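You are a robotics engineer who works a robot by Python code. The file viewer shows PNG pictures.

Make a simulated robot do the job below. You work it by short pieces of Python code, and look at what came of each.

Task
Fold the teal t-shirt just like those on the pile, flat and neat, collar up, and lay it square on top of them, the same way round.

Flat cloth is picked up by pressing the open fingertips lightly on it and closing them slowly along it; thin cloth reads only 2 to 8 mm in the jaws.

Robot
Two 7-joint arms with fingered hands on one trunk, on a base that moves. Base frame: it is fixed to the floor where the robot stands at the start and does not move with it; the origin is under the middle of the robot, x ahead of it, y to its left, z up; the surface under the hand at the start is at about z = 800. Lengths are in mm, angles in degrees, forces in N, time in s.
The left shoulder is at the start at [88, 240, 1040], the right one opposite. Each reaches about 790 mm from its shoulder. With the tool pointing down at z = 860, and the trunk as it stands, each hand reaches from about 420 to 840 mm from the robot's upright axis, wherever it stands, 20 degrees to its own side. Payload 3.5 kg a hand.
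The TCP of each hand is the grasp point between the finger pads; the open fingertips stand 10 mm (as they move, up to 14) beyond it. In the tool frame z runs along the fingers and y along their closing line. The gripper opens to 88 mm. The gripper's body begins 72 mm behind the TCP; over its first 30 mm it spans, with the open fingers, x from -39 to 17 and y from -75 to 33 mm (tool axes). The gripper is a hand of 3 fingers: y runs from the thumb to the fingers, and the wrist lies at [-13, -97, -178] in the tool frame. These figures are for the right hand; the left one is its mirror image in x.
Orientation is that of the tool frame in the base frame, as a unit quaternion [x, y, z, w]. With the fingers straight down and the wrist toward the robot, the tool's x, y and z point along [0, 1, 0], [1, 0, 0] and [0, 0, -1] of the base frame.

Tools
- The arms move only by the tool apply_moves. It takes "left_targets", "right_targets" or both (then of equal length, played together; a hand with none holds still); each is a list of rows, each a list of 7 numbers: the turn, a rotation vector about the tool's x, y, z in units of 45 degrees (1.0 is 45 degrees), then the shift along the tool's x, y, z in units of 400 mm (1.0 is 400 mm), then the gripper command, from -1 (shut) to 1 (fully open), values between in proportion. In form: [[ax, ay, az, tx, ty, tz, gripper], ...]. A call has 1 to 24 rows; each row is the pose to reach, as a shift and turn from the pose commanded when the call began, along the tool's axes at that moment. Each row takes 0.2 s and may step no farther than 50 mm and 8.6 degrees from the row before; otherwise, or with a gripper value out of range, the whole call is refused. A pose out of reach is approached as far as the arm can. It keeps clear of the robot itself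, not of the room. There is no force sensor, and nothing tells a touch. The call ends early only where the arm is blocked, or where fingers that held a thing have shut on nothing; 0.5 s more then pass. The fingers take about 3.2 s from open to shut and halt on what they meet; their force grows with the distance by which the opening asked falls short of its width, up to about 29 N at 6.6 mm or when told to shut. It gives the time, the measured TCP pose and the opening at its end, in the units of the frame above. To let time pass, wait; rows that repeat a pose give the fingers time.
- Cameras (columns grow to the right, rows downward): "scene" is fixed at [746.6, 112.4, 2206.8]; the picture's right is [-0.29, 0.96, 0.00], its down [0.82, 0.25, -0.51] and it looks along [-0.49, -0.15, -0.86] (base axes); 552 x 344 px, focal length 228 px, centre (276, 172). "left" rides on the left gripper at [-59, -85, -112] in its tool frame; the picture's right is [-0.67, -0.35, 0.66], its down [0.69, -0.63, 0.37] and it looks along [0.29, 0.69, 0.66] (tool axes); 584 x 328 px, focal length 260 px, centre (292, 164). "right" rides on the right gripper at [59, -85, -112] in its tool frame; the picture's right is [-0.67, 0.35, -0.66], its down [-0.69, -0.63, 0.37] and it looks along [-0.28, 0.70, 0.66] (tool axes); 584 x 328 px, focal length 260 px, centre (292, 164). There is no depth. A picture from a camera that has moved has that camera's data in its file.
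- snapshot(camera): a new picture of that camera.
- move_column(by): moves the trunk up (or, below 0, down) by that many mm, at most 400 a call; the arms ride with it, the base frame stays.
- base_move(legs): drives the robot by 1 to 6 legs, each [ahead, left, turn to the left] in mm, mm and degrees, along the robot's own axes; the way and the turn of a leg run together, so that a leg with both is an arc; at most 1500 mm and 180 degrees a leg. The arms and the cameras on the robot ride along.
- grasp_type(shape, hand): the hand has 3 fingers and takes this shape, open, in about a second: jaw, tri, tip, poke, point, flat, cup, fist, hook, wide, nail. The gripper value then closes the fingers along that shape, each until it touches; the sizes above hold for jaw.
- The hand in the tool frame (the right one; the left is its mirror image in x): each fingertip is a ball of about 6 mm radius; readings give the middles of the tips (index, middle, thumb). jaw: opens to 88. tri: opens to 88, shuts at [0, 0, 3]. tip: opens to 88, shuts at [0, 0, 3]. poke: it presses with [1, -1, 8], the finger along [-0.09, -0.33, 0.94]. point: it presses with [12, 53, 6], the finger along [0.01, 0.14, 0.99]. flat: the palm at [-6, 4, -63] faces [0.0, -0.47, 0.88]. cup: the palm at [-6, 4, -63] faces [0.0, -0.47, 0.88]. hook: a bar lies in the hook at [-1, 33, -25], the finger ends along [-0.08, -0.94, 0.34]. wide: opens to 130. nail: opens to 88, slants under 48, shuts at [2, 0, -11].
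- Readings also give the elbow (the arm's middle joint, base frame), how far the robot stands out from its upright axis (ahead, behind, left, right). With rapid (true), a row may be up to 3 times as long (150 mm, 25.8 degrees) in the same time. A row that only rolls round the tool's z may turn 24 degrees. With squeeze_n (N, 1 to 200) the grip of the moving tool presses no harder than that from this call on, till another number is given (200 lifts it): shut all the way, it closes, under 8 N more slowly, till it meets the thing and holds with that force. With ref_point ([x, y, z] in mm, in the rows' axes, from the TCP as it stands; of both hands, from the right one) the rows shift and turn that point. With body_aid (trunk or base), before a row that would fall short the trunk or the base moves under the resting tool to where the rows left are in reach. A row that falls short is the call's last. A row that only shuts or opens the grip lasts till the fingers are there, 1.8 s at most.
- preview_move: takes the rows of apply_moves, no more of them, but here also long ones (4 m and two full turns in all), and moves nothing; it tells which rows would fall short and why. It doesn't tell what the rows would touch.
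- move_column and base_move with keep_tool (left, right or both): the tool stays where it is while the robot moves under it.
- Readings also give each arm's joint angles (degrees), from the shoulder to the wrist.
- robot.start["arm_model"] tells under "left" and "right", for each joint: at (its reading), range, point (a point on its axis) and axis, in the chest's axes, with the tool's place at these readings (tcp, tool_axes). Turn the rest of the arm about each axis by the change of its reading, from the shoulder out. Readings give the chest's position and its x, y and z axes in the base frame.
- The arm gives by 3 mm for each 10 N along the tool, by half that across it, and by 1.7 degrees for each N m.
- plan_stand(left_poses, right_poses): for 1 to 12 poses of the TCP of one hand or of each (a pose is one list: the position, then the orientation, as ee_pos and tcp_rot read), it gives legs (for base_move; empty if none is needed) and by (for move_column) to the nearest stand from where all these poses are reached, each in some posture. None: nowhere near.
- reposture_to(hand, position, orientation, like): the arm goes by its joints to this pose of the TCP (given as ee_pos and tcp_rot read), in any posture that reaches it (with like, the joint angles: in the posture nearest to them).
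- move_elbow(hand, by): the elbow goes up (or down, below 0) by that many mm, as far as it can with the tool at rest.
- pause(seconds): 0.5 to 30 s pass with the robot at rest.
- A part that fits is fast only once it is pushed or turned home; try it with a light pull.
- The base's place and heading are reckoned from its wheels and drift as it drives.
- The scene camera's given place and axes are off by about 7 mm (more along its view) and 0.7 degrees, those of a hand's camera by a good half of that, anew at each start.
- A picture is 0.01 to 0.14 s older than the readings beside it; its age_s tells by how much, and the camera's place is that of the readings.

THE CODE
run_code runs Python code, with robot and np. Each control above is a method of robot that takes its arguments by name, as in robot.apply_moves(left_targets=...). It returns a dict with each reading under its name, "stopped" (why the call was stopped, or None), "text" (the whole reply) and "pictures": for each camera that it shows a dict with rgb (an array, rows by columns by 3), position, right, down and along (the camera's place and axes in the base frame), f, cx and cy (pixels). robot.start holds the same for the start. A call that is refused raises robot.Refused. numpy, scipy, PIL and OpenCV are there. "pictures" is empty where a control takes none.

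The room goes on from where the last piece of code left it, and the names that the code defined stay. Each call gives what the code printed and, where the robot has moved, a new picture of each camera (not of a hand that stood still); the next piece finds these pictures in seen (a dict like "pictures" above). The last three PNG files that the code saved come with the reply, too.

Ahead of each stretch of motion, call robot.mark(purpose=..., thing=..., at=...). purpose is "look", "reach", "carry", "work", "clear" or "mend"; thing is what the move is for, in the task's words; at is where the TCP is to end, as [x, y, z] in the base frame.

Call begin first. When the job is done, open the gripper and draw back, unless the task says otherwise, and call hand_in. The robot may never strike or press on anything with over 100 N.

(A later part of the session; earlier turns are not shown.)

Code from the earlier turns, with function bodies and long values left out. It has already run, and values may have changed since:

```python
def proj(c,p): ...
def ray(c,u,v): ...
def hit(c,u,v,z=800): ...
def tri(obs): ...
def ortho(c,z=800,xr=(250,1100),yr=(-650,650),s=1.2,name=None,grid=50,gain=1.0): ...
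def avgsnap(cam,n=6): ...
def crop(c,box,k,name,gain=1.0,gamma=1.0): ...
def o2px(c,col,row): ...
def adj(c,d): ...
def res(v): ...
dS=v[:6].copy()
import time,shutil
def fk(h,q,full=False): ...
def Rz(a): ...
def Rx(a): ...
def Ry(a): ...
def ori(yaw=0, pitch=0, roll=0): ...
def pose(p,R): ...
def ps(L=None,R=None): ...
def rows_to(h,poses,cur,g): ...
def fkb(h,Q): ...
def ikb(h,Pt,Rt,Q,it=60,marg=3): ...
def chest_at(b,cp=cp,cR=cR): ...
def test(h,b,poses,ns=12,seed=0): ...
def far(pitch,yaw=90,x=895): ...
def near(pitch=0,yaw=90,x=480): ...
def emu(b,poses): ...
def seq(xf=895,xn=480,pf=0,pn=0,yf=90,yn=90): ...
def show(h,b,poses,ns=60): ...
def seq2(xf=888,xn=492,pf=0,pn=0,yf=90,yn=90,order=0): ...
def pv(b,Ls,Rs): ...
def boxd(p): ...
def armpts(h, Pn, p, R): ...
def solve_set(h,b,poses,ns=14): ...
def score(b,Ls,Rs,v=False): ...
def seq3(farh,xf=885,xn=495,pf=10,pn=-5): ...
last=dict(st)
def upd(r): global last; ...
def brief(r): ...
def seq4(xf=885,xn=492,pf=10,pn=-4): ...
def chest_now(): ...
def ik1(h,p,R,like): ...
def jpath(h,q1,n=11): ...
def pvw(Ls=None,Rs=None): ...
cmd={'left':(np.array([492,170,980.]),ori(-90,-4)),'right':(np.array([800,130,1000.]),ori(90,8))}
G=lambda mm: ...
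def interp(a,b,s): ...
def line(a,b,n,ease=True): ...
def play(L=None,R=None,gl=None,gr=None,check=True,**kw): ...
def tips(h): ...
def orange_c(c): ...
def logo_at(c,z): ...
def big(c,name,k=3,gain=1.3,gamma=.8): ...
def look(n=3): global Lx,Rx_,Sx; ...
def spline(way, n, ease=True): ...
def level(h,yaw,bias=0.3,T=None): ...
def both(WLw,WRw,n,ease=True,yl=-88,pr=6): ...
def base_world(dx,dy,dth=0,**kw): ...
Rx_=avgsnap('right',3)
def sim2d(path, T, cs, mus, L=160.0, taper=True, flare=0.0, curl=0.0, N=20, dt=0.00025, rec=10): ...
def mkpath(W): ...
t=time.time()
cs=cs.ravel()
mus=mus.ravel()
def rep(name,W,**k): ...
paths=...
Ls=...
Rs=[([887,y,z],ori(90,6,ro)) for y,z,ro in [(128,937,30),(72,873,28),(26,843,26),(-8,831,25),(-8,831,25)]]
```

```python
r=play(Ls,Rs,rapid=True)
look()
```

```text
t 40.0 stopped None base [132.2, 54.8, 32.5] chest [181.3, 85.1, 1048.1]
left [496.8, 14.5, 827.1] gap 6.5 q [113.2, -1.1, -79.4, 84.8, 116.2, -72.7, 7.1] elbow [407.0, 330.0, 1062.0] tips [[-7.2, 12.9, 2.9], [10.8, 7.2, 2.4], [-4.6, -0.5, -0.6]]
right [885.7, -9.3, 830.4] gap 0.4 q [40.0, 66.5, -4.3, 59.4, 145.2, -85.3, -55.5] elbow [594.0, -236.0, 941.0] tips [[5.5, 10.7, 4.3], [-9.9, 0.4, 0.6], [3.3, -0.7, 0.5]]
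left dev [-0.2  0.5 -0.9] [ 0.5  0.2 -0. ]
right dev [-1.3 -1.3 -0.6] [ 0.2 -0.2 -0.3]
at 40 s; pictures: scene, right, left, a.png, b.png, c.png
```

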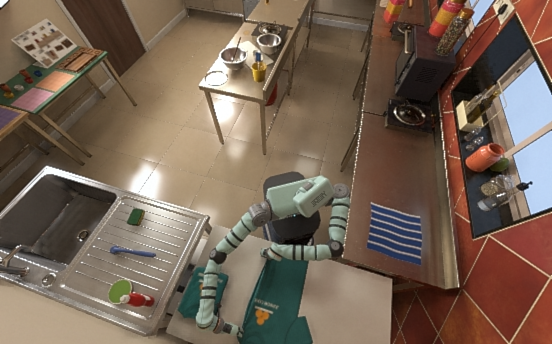

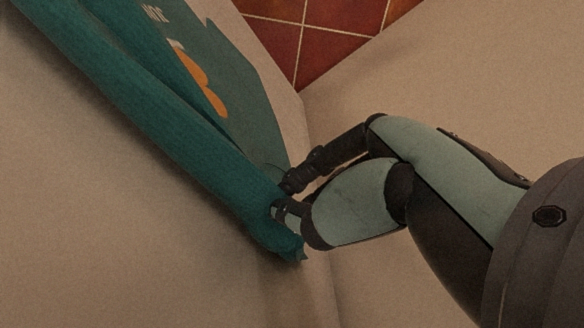

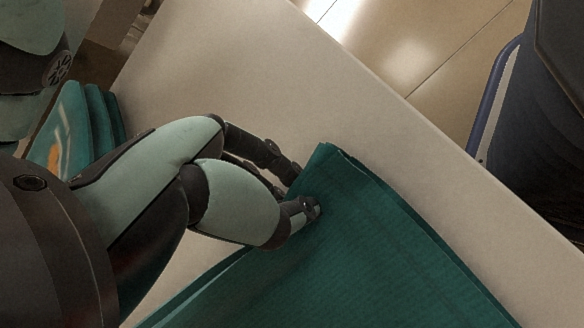

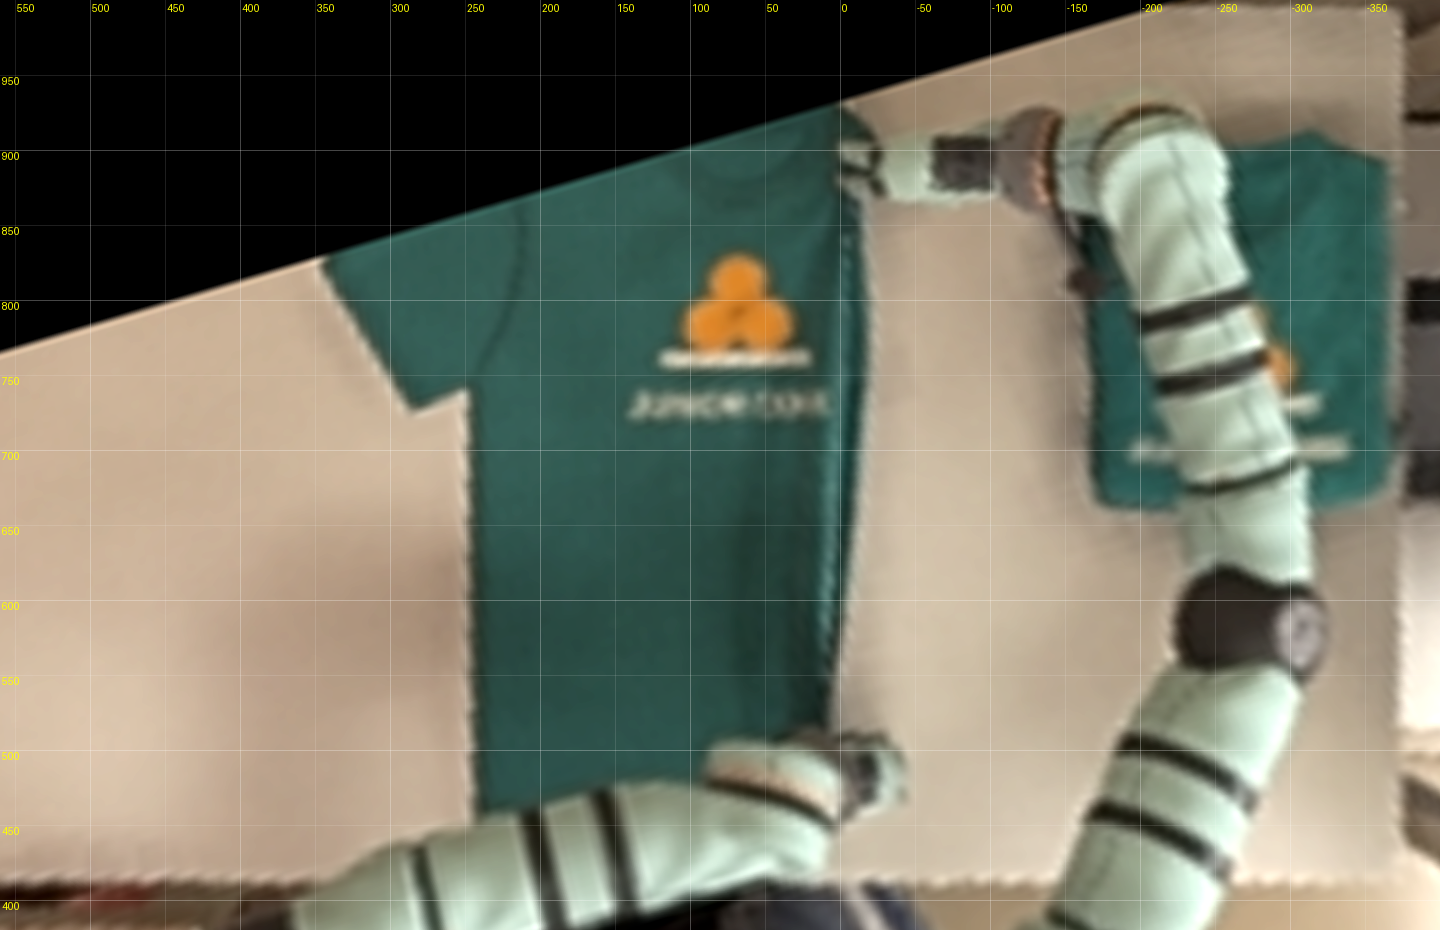

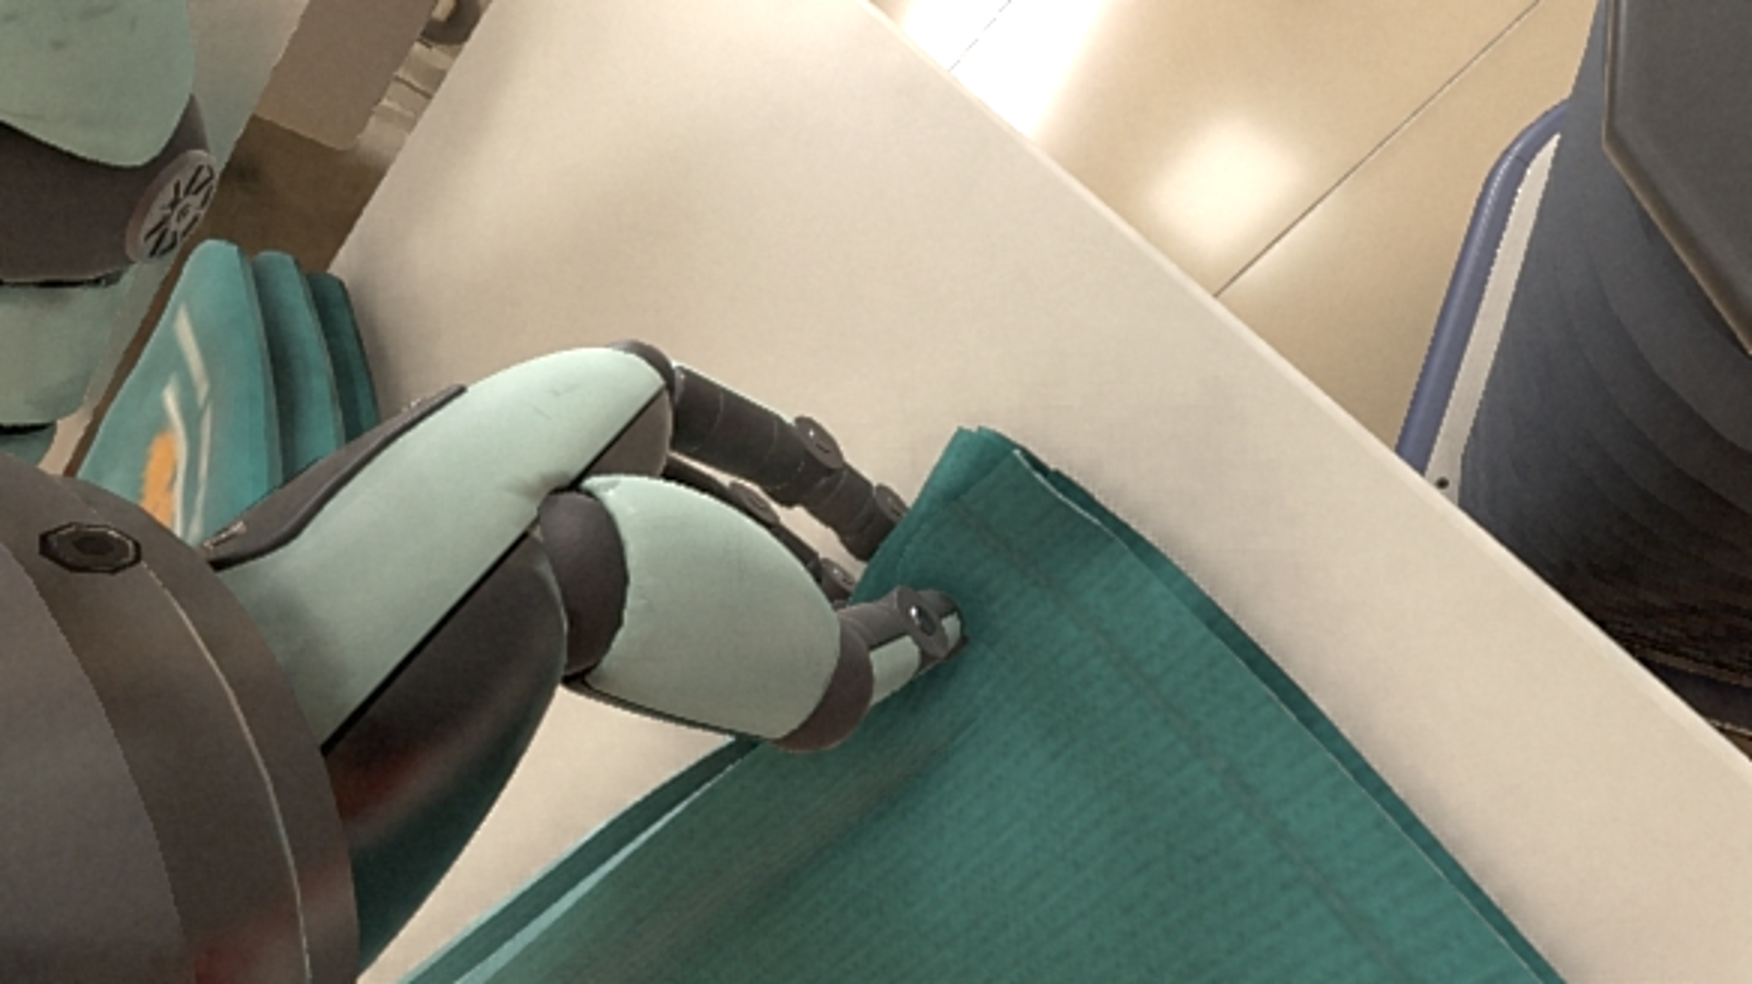

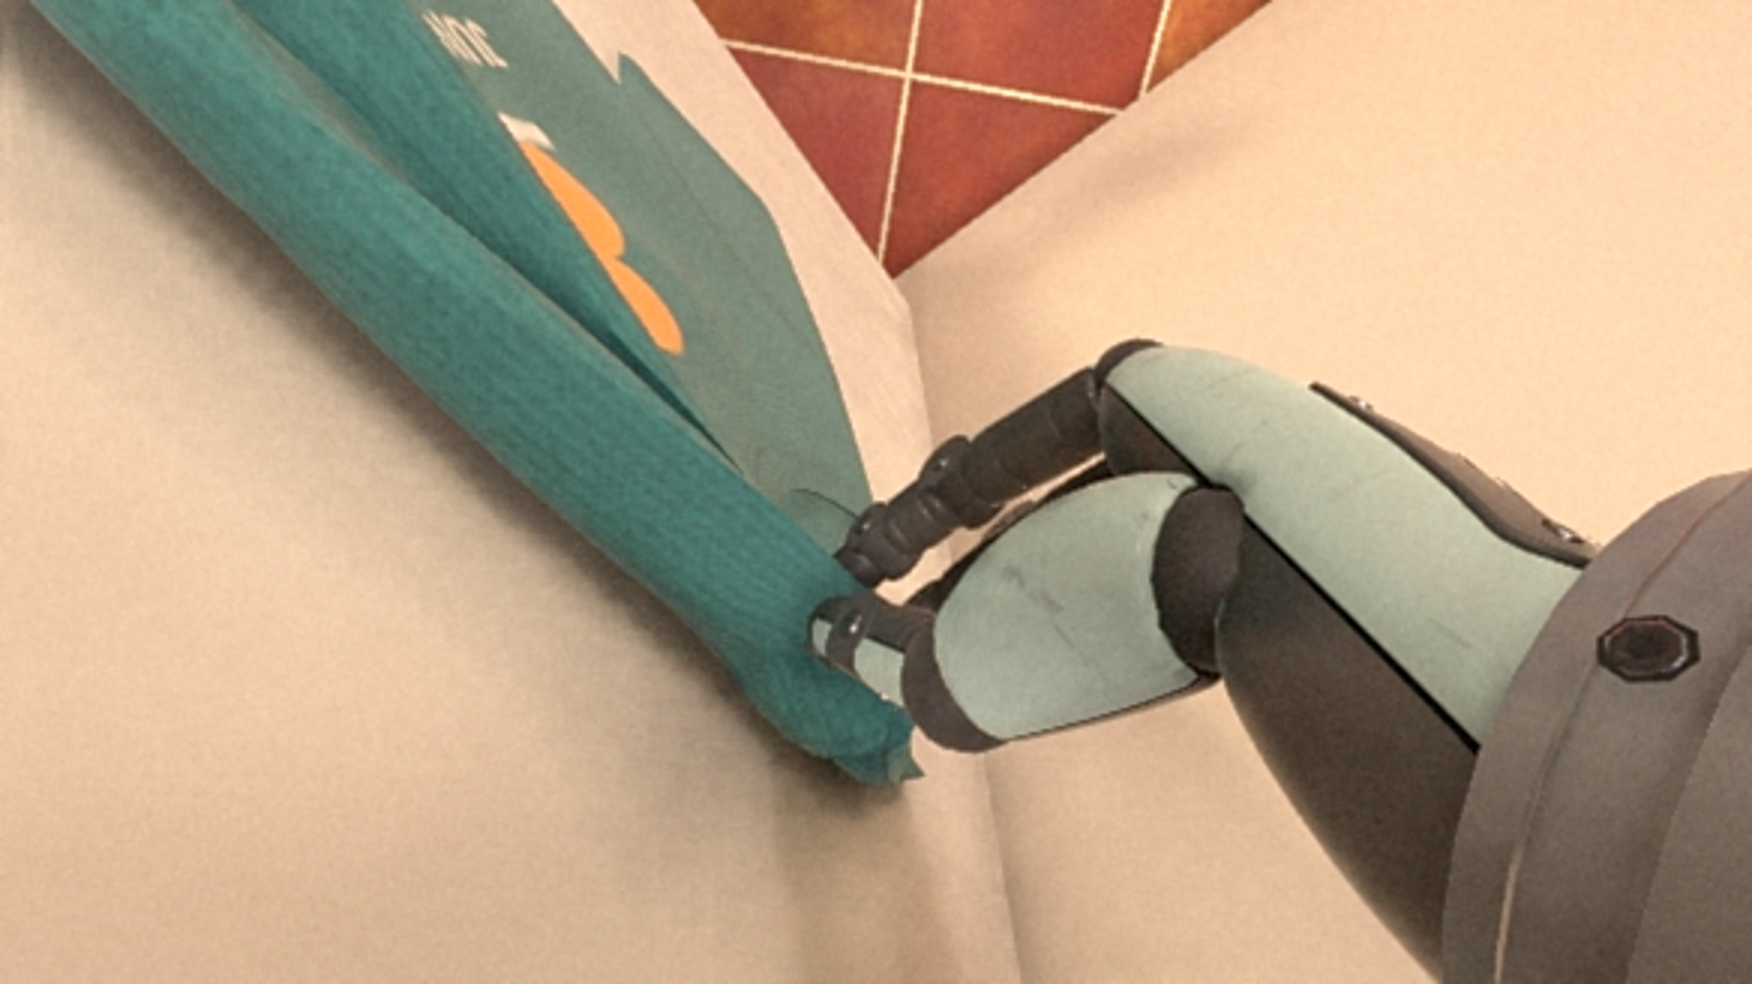

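```python
robot.mark(purpose='clear',thing='teal t-shirt',at=[885,20,920])
Ls=[cmd['left']]*2+line(cmd['left'],([495,50,920],ori(-88,0,5)),5)
Rs=[cmd['right']]*2+line(cmd['right'],([880,20,925],ori(90,6,8)),5)
gs=[G(20),G(42)]+[G(46)]*5
r=play(Ls,Rs,gs,gs)
look(4)
```

```text
t 43.3 stopped None base [132.3, 54.8, 32.5] chest [181.2, 85.8, 1048.0]
left [495.1, 50.1, 918.4] gap 44.8 q [113.1, 12.5, -69.1, 95.4, 123.4, -73.4, 5.2] elbow [395.0, 397.0, 1088.0] tips [[-5.6, 27.8, 2.8], [9.5, 29.5, 2.8], [-0.6, -30.4, 1.1]]
right [879.1, 18.8, 924.3] gap 44.8 q [57.3, 76.1, -17.5, 68.4, 136.5, -92.1, -30.8] elbow [619.0, -224.0, 1014.0] tips [[5.4, 29.2, 3.2], [-8.5, 29.2, 3.7], [0.4, -30.3, 2.9]]
left dev [ 0.1  0.1 -1.6] [ 0.3 -0.   0.1]
right dev [-0.9 -1.2 -0.7] [ 0.1  0.  -0.3]
at 43 s; pictures: scene, right, left, a.png, b.png, c.png
```

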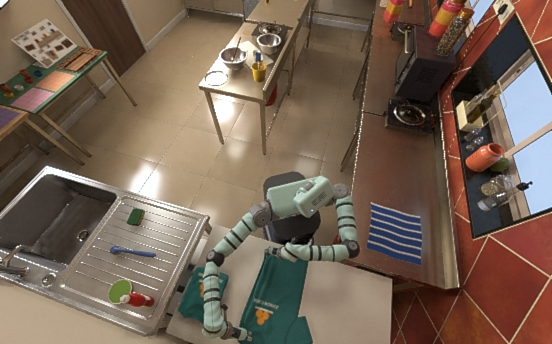

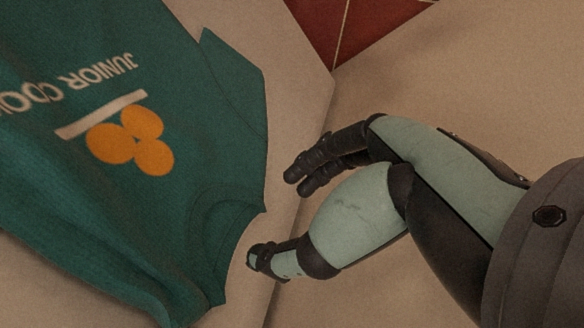

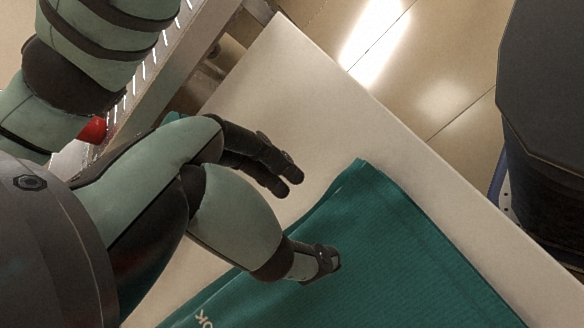

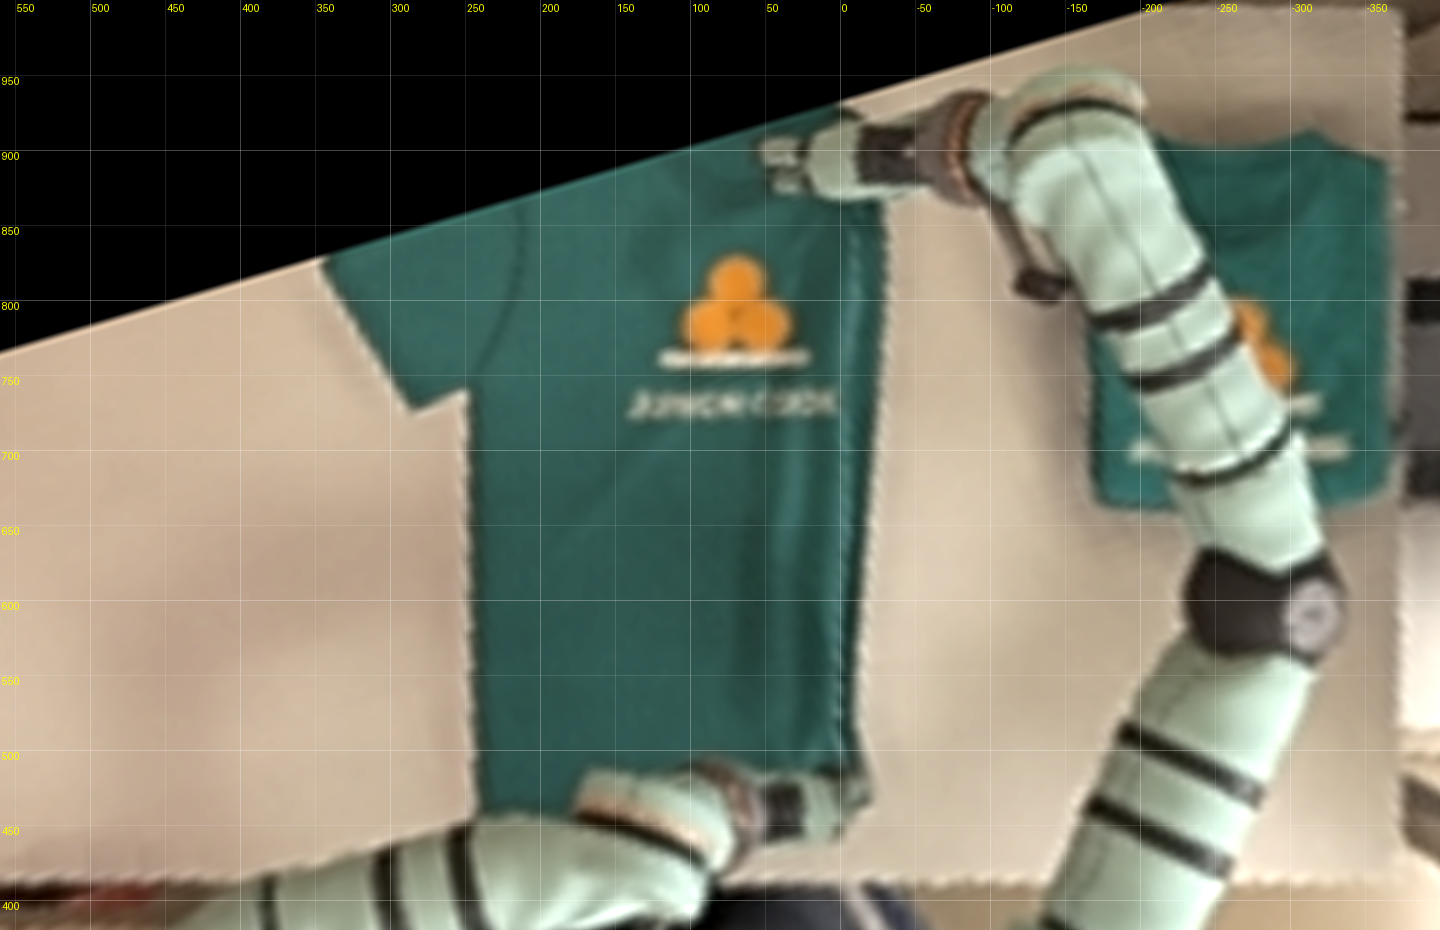

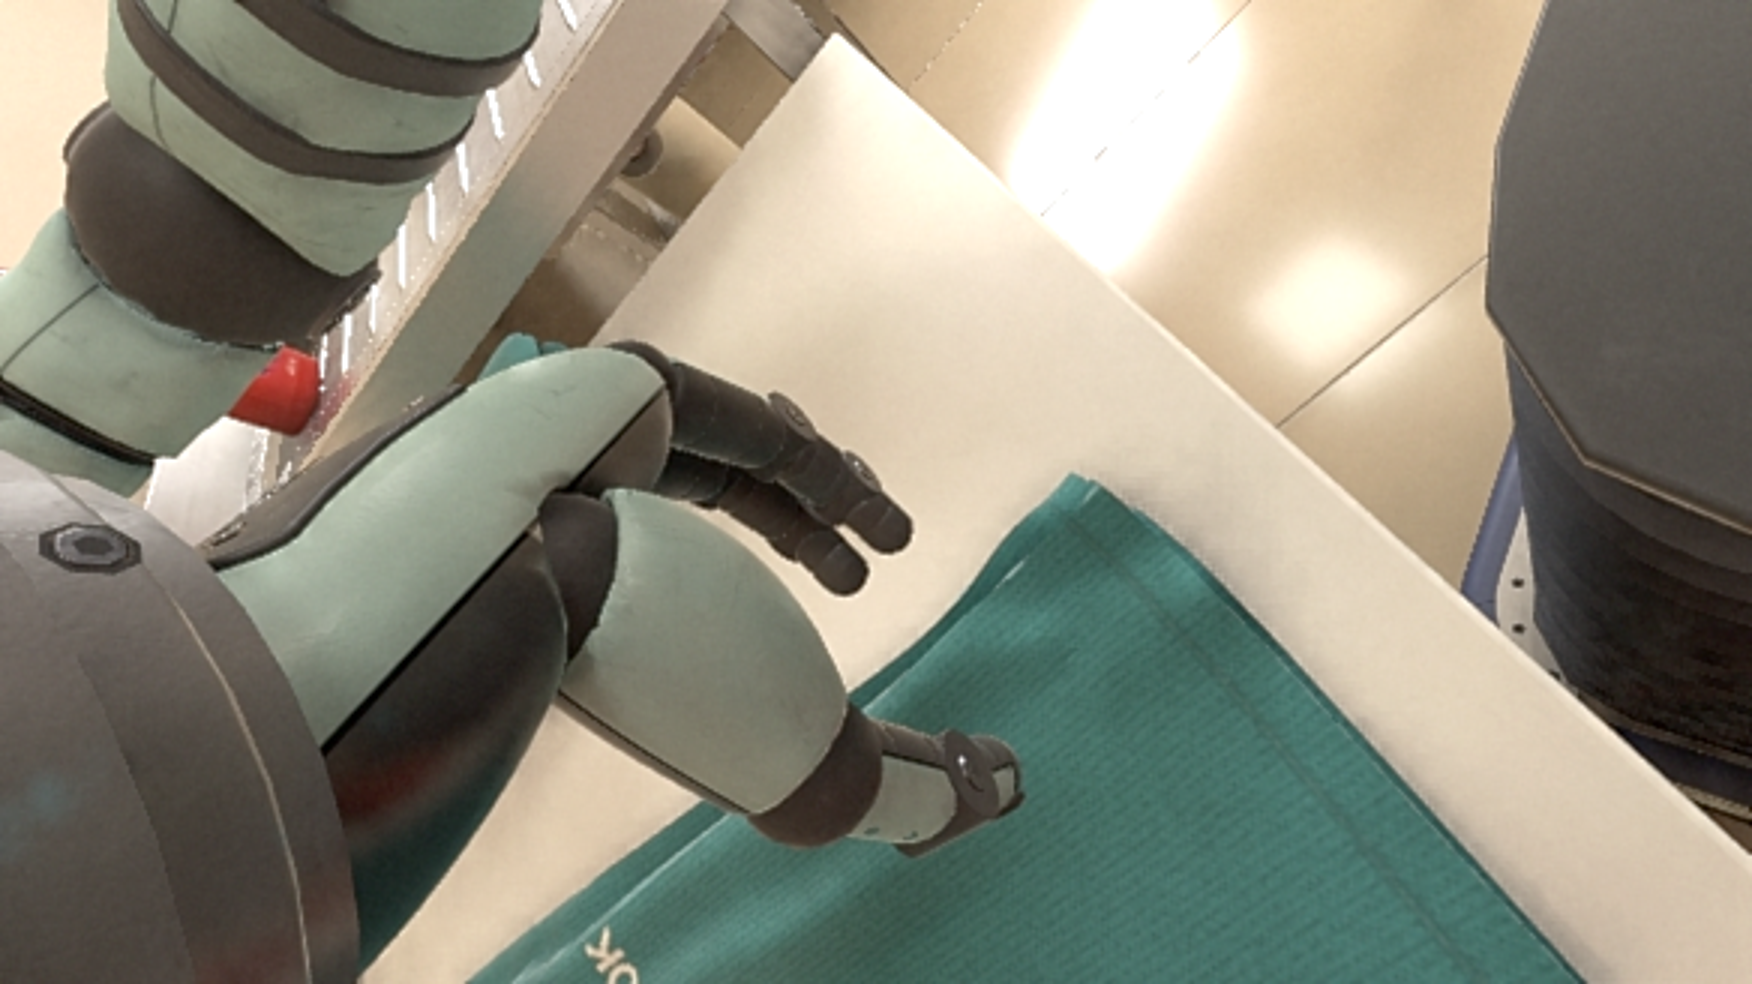

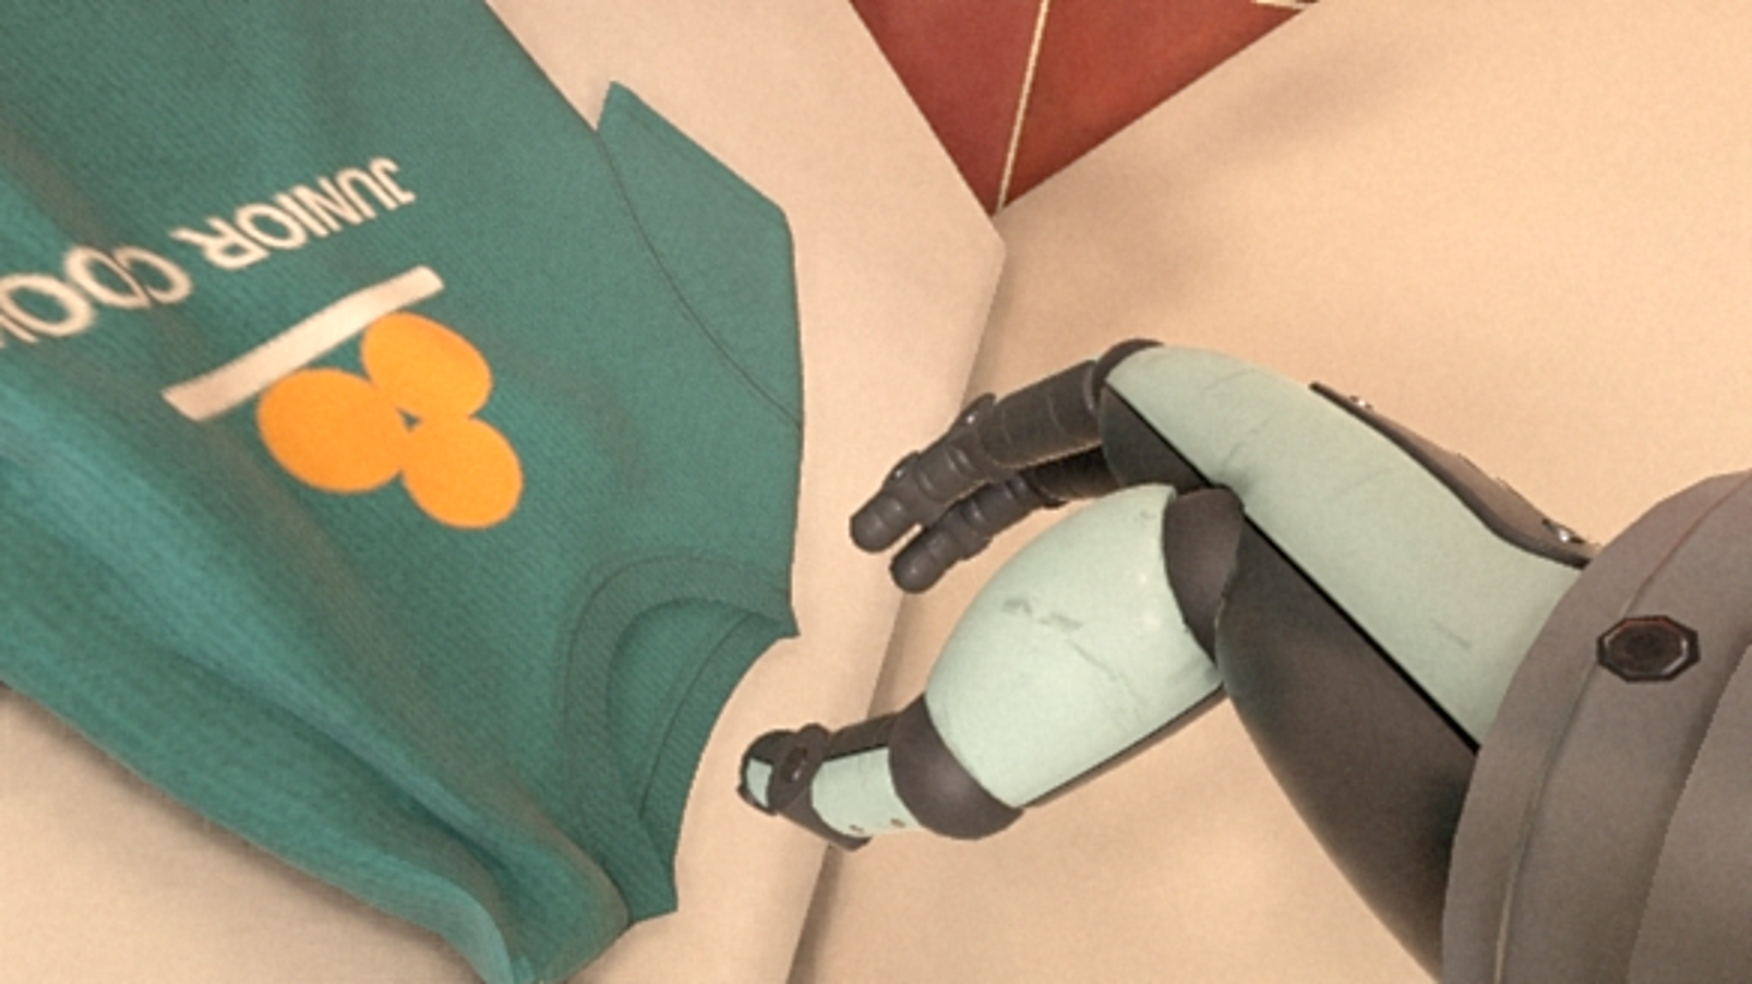

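```python
ortho(Rx_,z=804,xr=(650,1000),yr=(-60,380),s=3,name='d.png',gain=1.7)
print(pvw([([493,161,810],ori(-90,0,0)),([493,80,930],ori(-90,0,0)),([493,-28,1010],ori(-90,0,0)),([493,60,900],ori(-90,0,-20)),([493,155,830],ori(-90,0,-30))],
          [([882,168,810],ori(90,6,0)),([882,80,920],ori(90,6,0)),([882,-28,985],ori(90,6,0)),([882,60,900],ori(90,6,-20)),([882,155,830],ori(90,6,-30))]))
robot.mark(purpose='reach',thing='teal t-shirt, left fold line',at=[882,168,810])
WL=spline([(495,50,920,5),(494,125,890,1),(493,161,838,0)],7); WR=spline([(880,20,925,8),(881,120,893,2),(882,168,838,0)],7)
r=play([([x,y,z],ori(-90,0,ro)) for x,y,z,ro in WL],[([x,y,z],ori(90,4,ro)) for x,y,z,ro in WR],G(39),G(39))
print(tips('left'),tips('right'))
Sx=adj(avgsnap('scene',4),dS); Lx=avgsnap('left',4); Rx_=avgsnap('right',4)
ortho(Lx,z=803,xr=(400,700),yr=(-60,300),s=3,name='b.png',gain=1.3)
ortho(Rx_,z=803,xr=(700,1000),yr=(20,380),s=3,name='c.png',gain=1.7)
```

```text
["left hand would fall short: row 3 (row 3: the arm would meet the robot's body; short by 7.0 mm and 0.0 degrees; another posture of the arm reaches the last pose; with body_aid the robot looks for a place from which the rows are in reach)"]
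t 45.2 stopped None base [132.3, 54.8, 32.5] chest [181.1, 86.6, 1048.1]
left [492.7, 161.4, 837.2] gap 40.3 q [92.7, 28.2, -69.4, 105.1, 119.4, -72.8, -11.4] elbow [343.0, 495.0, 1004.0] tips [[-5.1, 24.8, 3.2], [8.8, 26.5, 2.6], [-0.6, -26.1, 1.2]]
right [881.2, 166.9, 838.0] gap 38.8 q [72.5, 53.8, -31.8, 56.5, 115.0, -86.6, -26.1] elbow [649.0, -102.0, 980.0] tips [[5.0, 24.5, 2.7], [-9.8, 25.5, 3.2], [-0.3, -26.7, 2.2]]
left dev [-0.3  0.4 -0.8] [0.5 0.  0.1]
right dev [-0.8 -1.1  0. ] [ 0.3 -0.   0.2]
[[487.65 136.62 833.8 ]
 [501.55 134.94 834.39]
 [492.05 187.51 836.21]] [[876.3  191.4  835.1 ]
 [891.09 192.46 835.64]
 [881.77 140.22 835.67]]
at 45 s; pictures: scene, right, left, d.png, b.png, c.png
```

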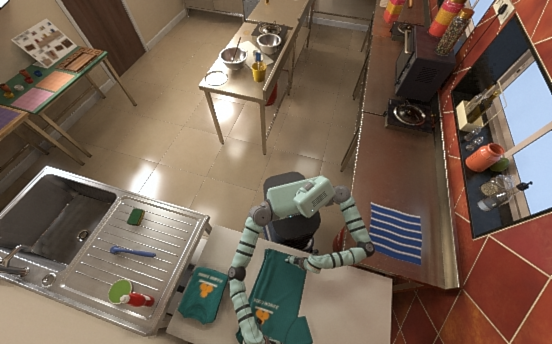

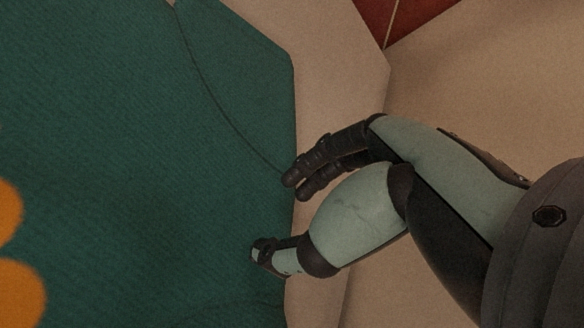

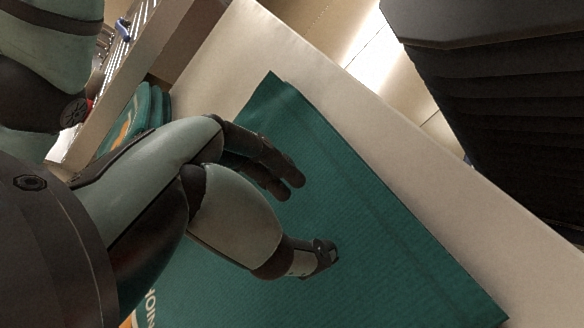

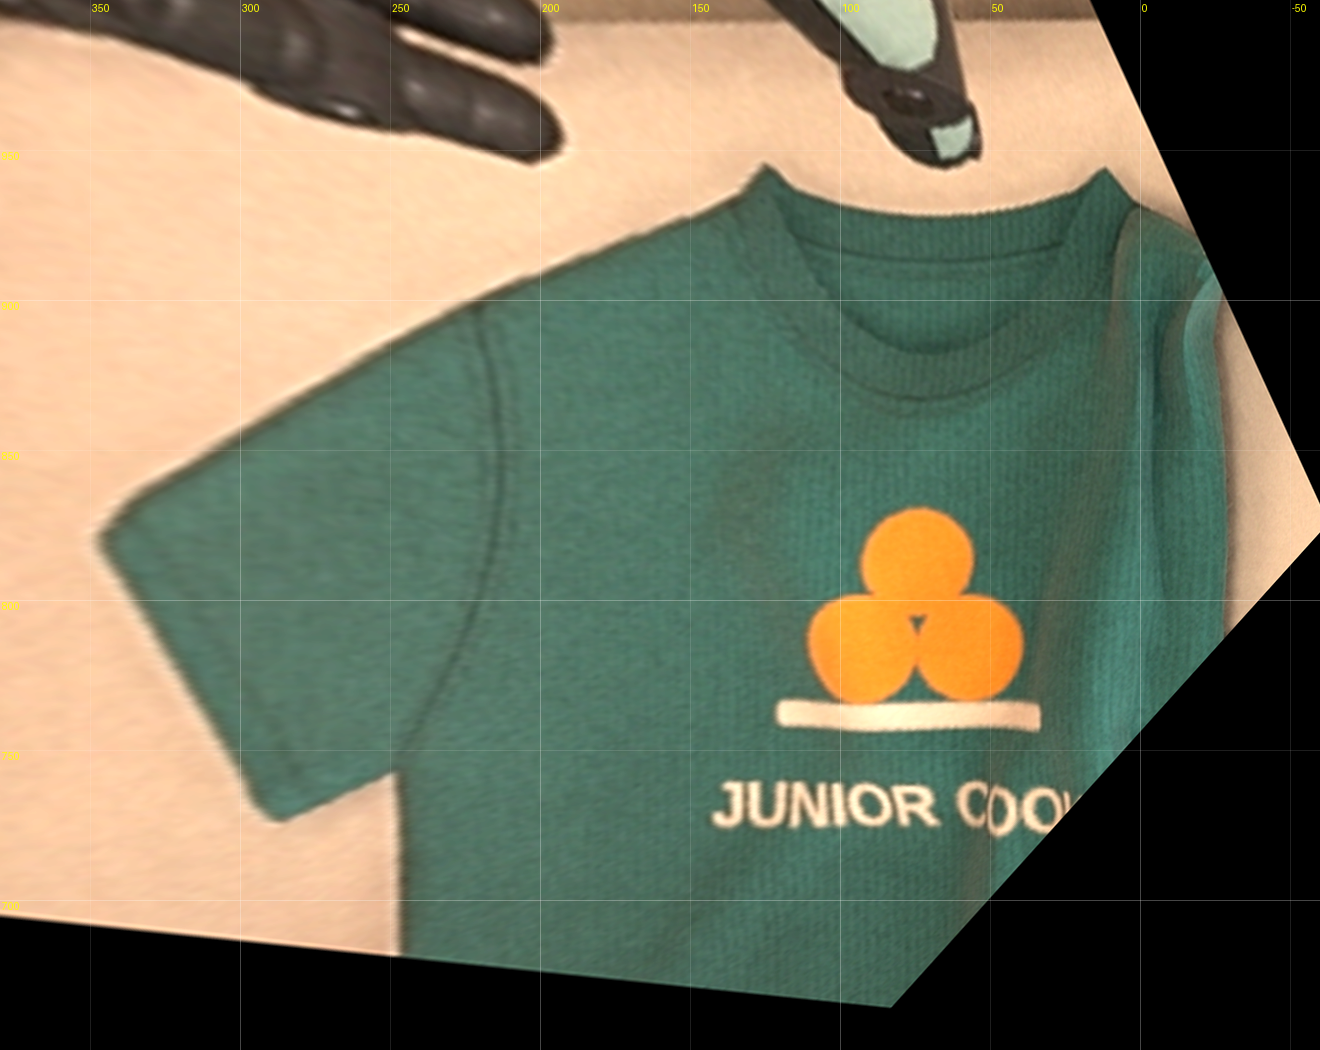

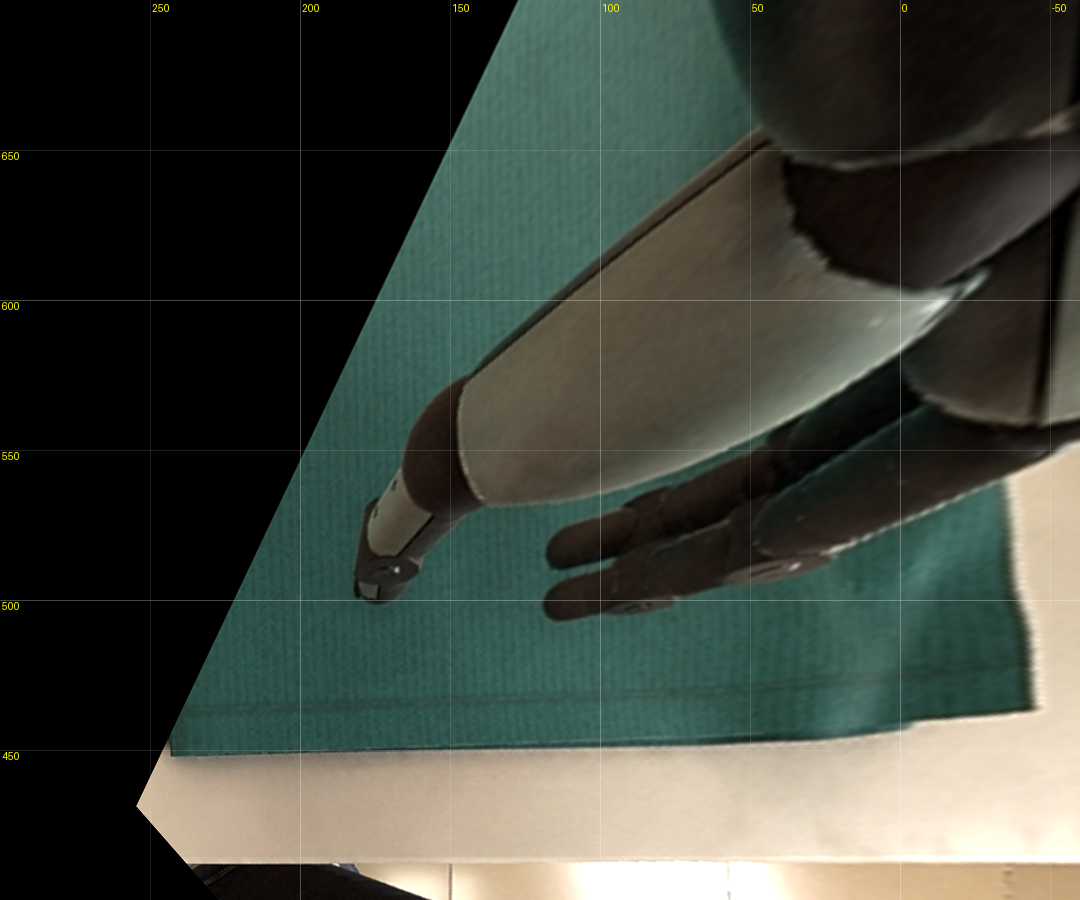

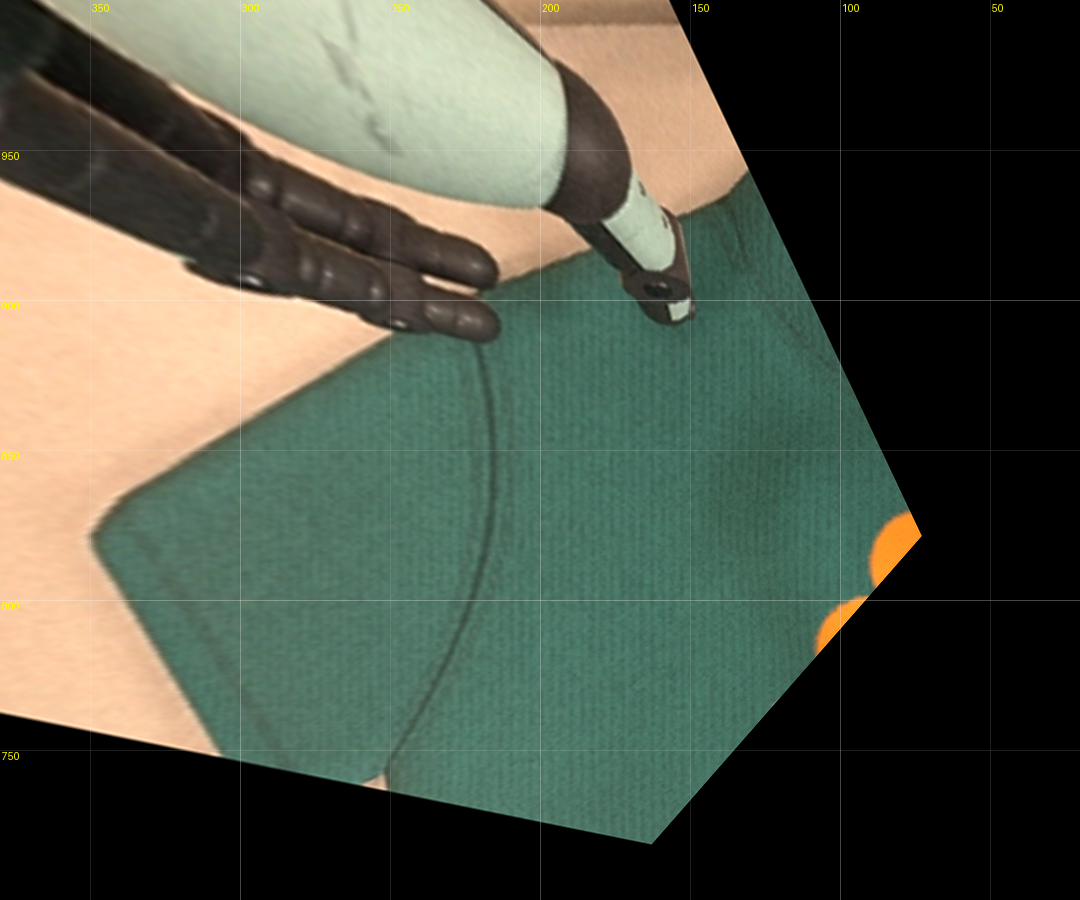

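```python
RL=level('left',-90,.6); RR=level('right',90,.4)
for h,R in(('left',RL),('right',RR)): print((np.array(last[h+'_fingertips'])@R.T).round(1))
r=play(line(cmd['left'],([487,161,807.6],RL),3),line(cmd['right'],([882,169,807.9],RR),3))
print(tips('left'),tips('right'))
robot.mark(purpose='work',thing='teal t-shirt, pinch the left fold line',at=[882,169,808])
gs=list(np.linspace(G(39),-1,6)[1:])
r=play([cmd['left']]*5,[cmd['right']]*5,gs,gs)
print(tips('left'),tips('right'))
look()
```

```text
[[ -5.2 -24.9  -1.8]
 [  8.7 -26.6  -1.8]
 [ -0.7  26.   -2.4]]
[[ -4.9  24.6  -2.3]
 [  9.9  25.6  -2.3]
 [  0.4 -26.6  -2.7]]
t 46.3 stopped None base [132.3, 54.8, 32.5] chest [178.8, 86.3, 1048.6]
left [486.5, 161.4, 811.1] gap 40.4 q [87.9, 27.6, -70.0, 103.4, 119.3, -71.6, -15.3] elbow [335.0, 496.0, 978.0] tips [[-5.1, 24.8, 3.2], [8.8, 26.5, 2.6], [1.6, -26.9, 2.8]]
right [879.8, 168.4, 811.3] gap 39.1 q [71.1, 51.1, -31.0, 52.0, 115.1, -85.3, -30.1] elbow [646.0, -93.0, 968.0] tips [[5.0, 24.5, 2.7], [-9.8, 25.5, 3.2], [-1.4, -26.8, 1.9]]
left dev [-0.5  0.4  3.5] [ 0.5 -0.5 -0. ]
right dev [-2.2 -0.6  3.4] [-0.1 -0.3  0.1]
[[481.3  136.5  809.05]
 [495.21 134.81 809.16]
 [487.97 188.17 807.22]] [[874.85 192.94 808.9 ]
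 [889.65 193.97 808.98]
 [881.33 141.65 808.92]]
t 48.3 stopped None base [132.3, 54.8, 32.5] chest [179.7, 86.5, 1048.3]
left [486.8, 161.0, 809.8] gap 6.1 q [87.6, 27.6, -69.8, 103.4, 119.3, -71.4, -15.6] elbow [334.0, 497.0, 976.0] tips [[-5.9, 8.7, 3.0], [8.9, 5.5, 0.9], [-2.3, -3.5, 0.3]]
right [880.6, 169.1, 810.6] gap 7.4 q [71.1, 51.0, -30.9, 51.9, 115.2, -85.2, -30.2] elbow [646.0, -93.0, 968.0] tips [[4.9, 8.0, 2.0], [-9.7, 8.1, 2.4], [2.0, -3.0, -0.9]]
left dev [-0.2  0.   2.2] [-0.1 -0.3  0. ]
right dev [-1.4  0.1  2.7] [ 0.3 -0.2  0.1]
[[480.78 152.17 807.48]
 [495.66 155.45 808.77]
 [484.49 164.48 809.43]] [[875.76 177.14 808.63]
 [890.36 177.27 808.76]
 [878.58 166.07 811.35]]
at 48 s; pictures: scene, right, left, a.png, b.png, c.png
```

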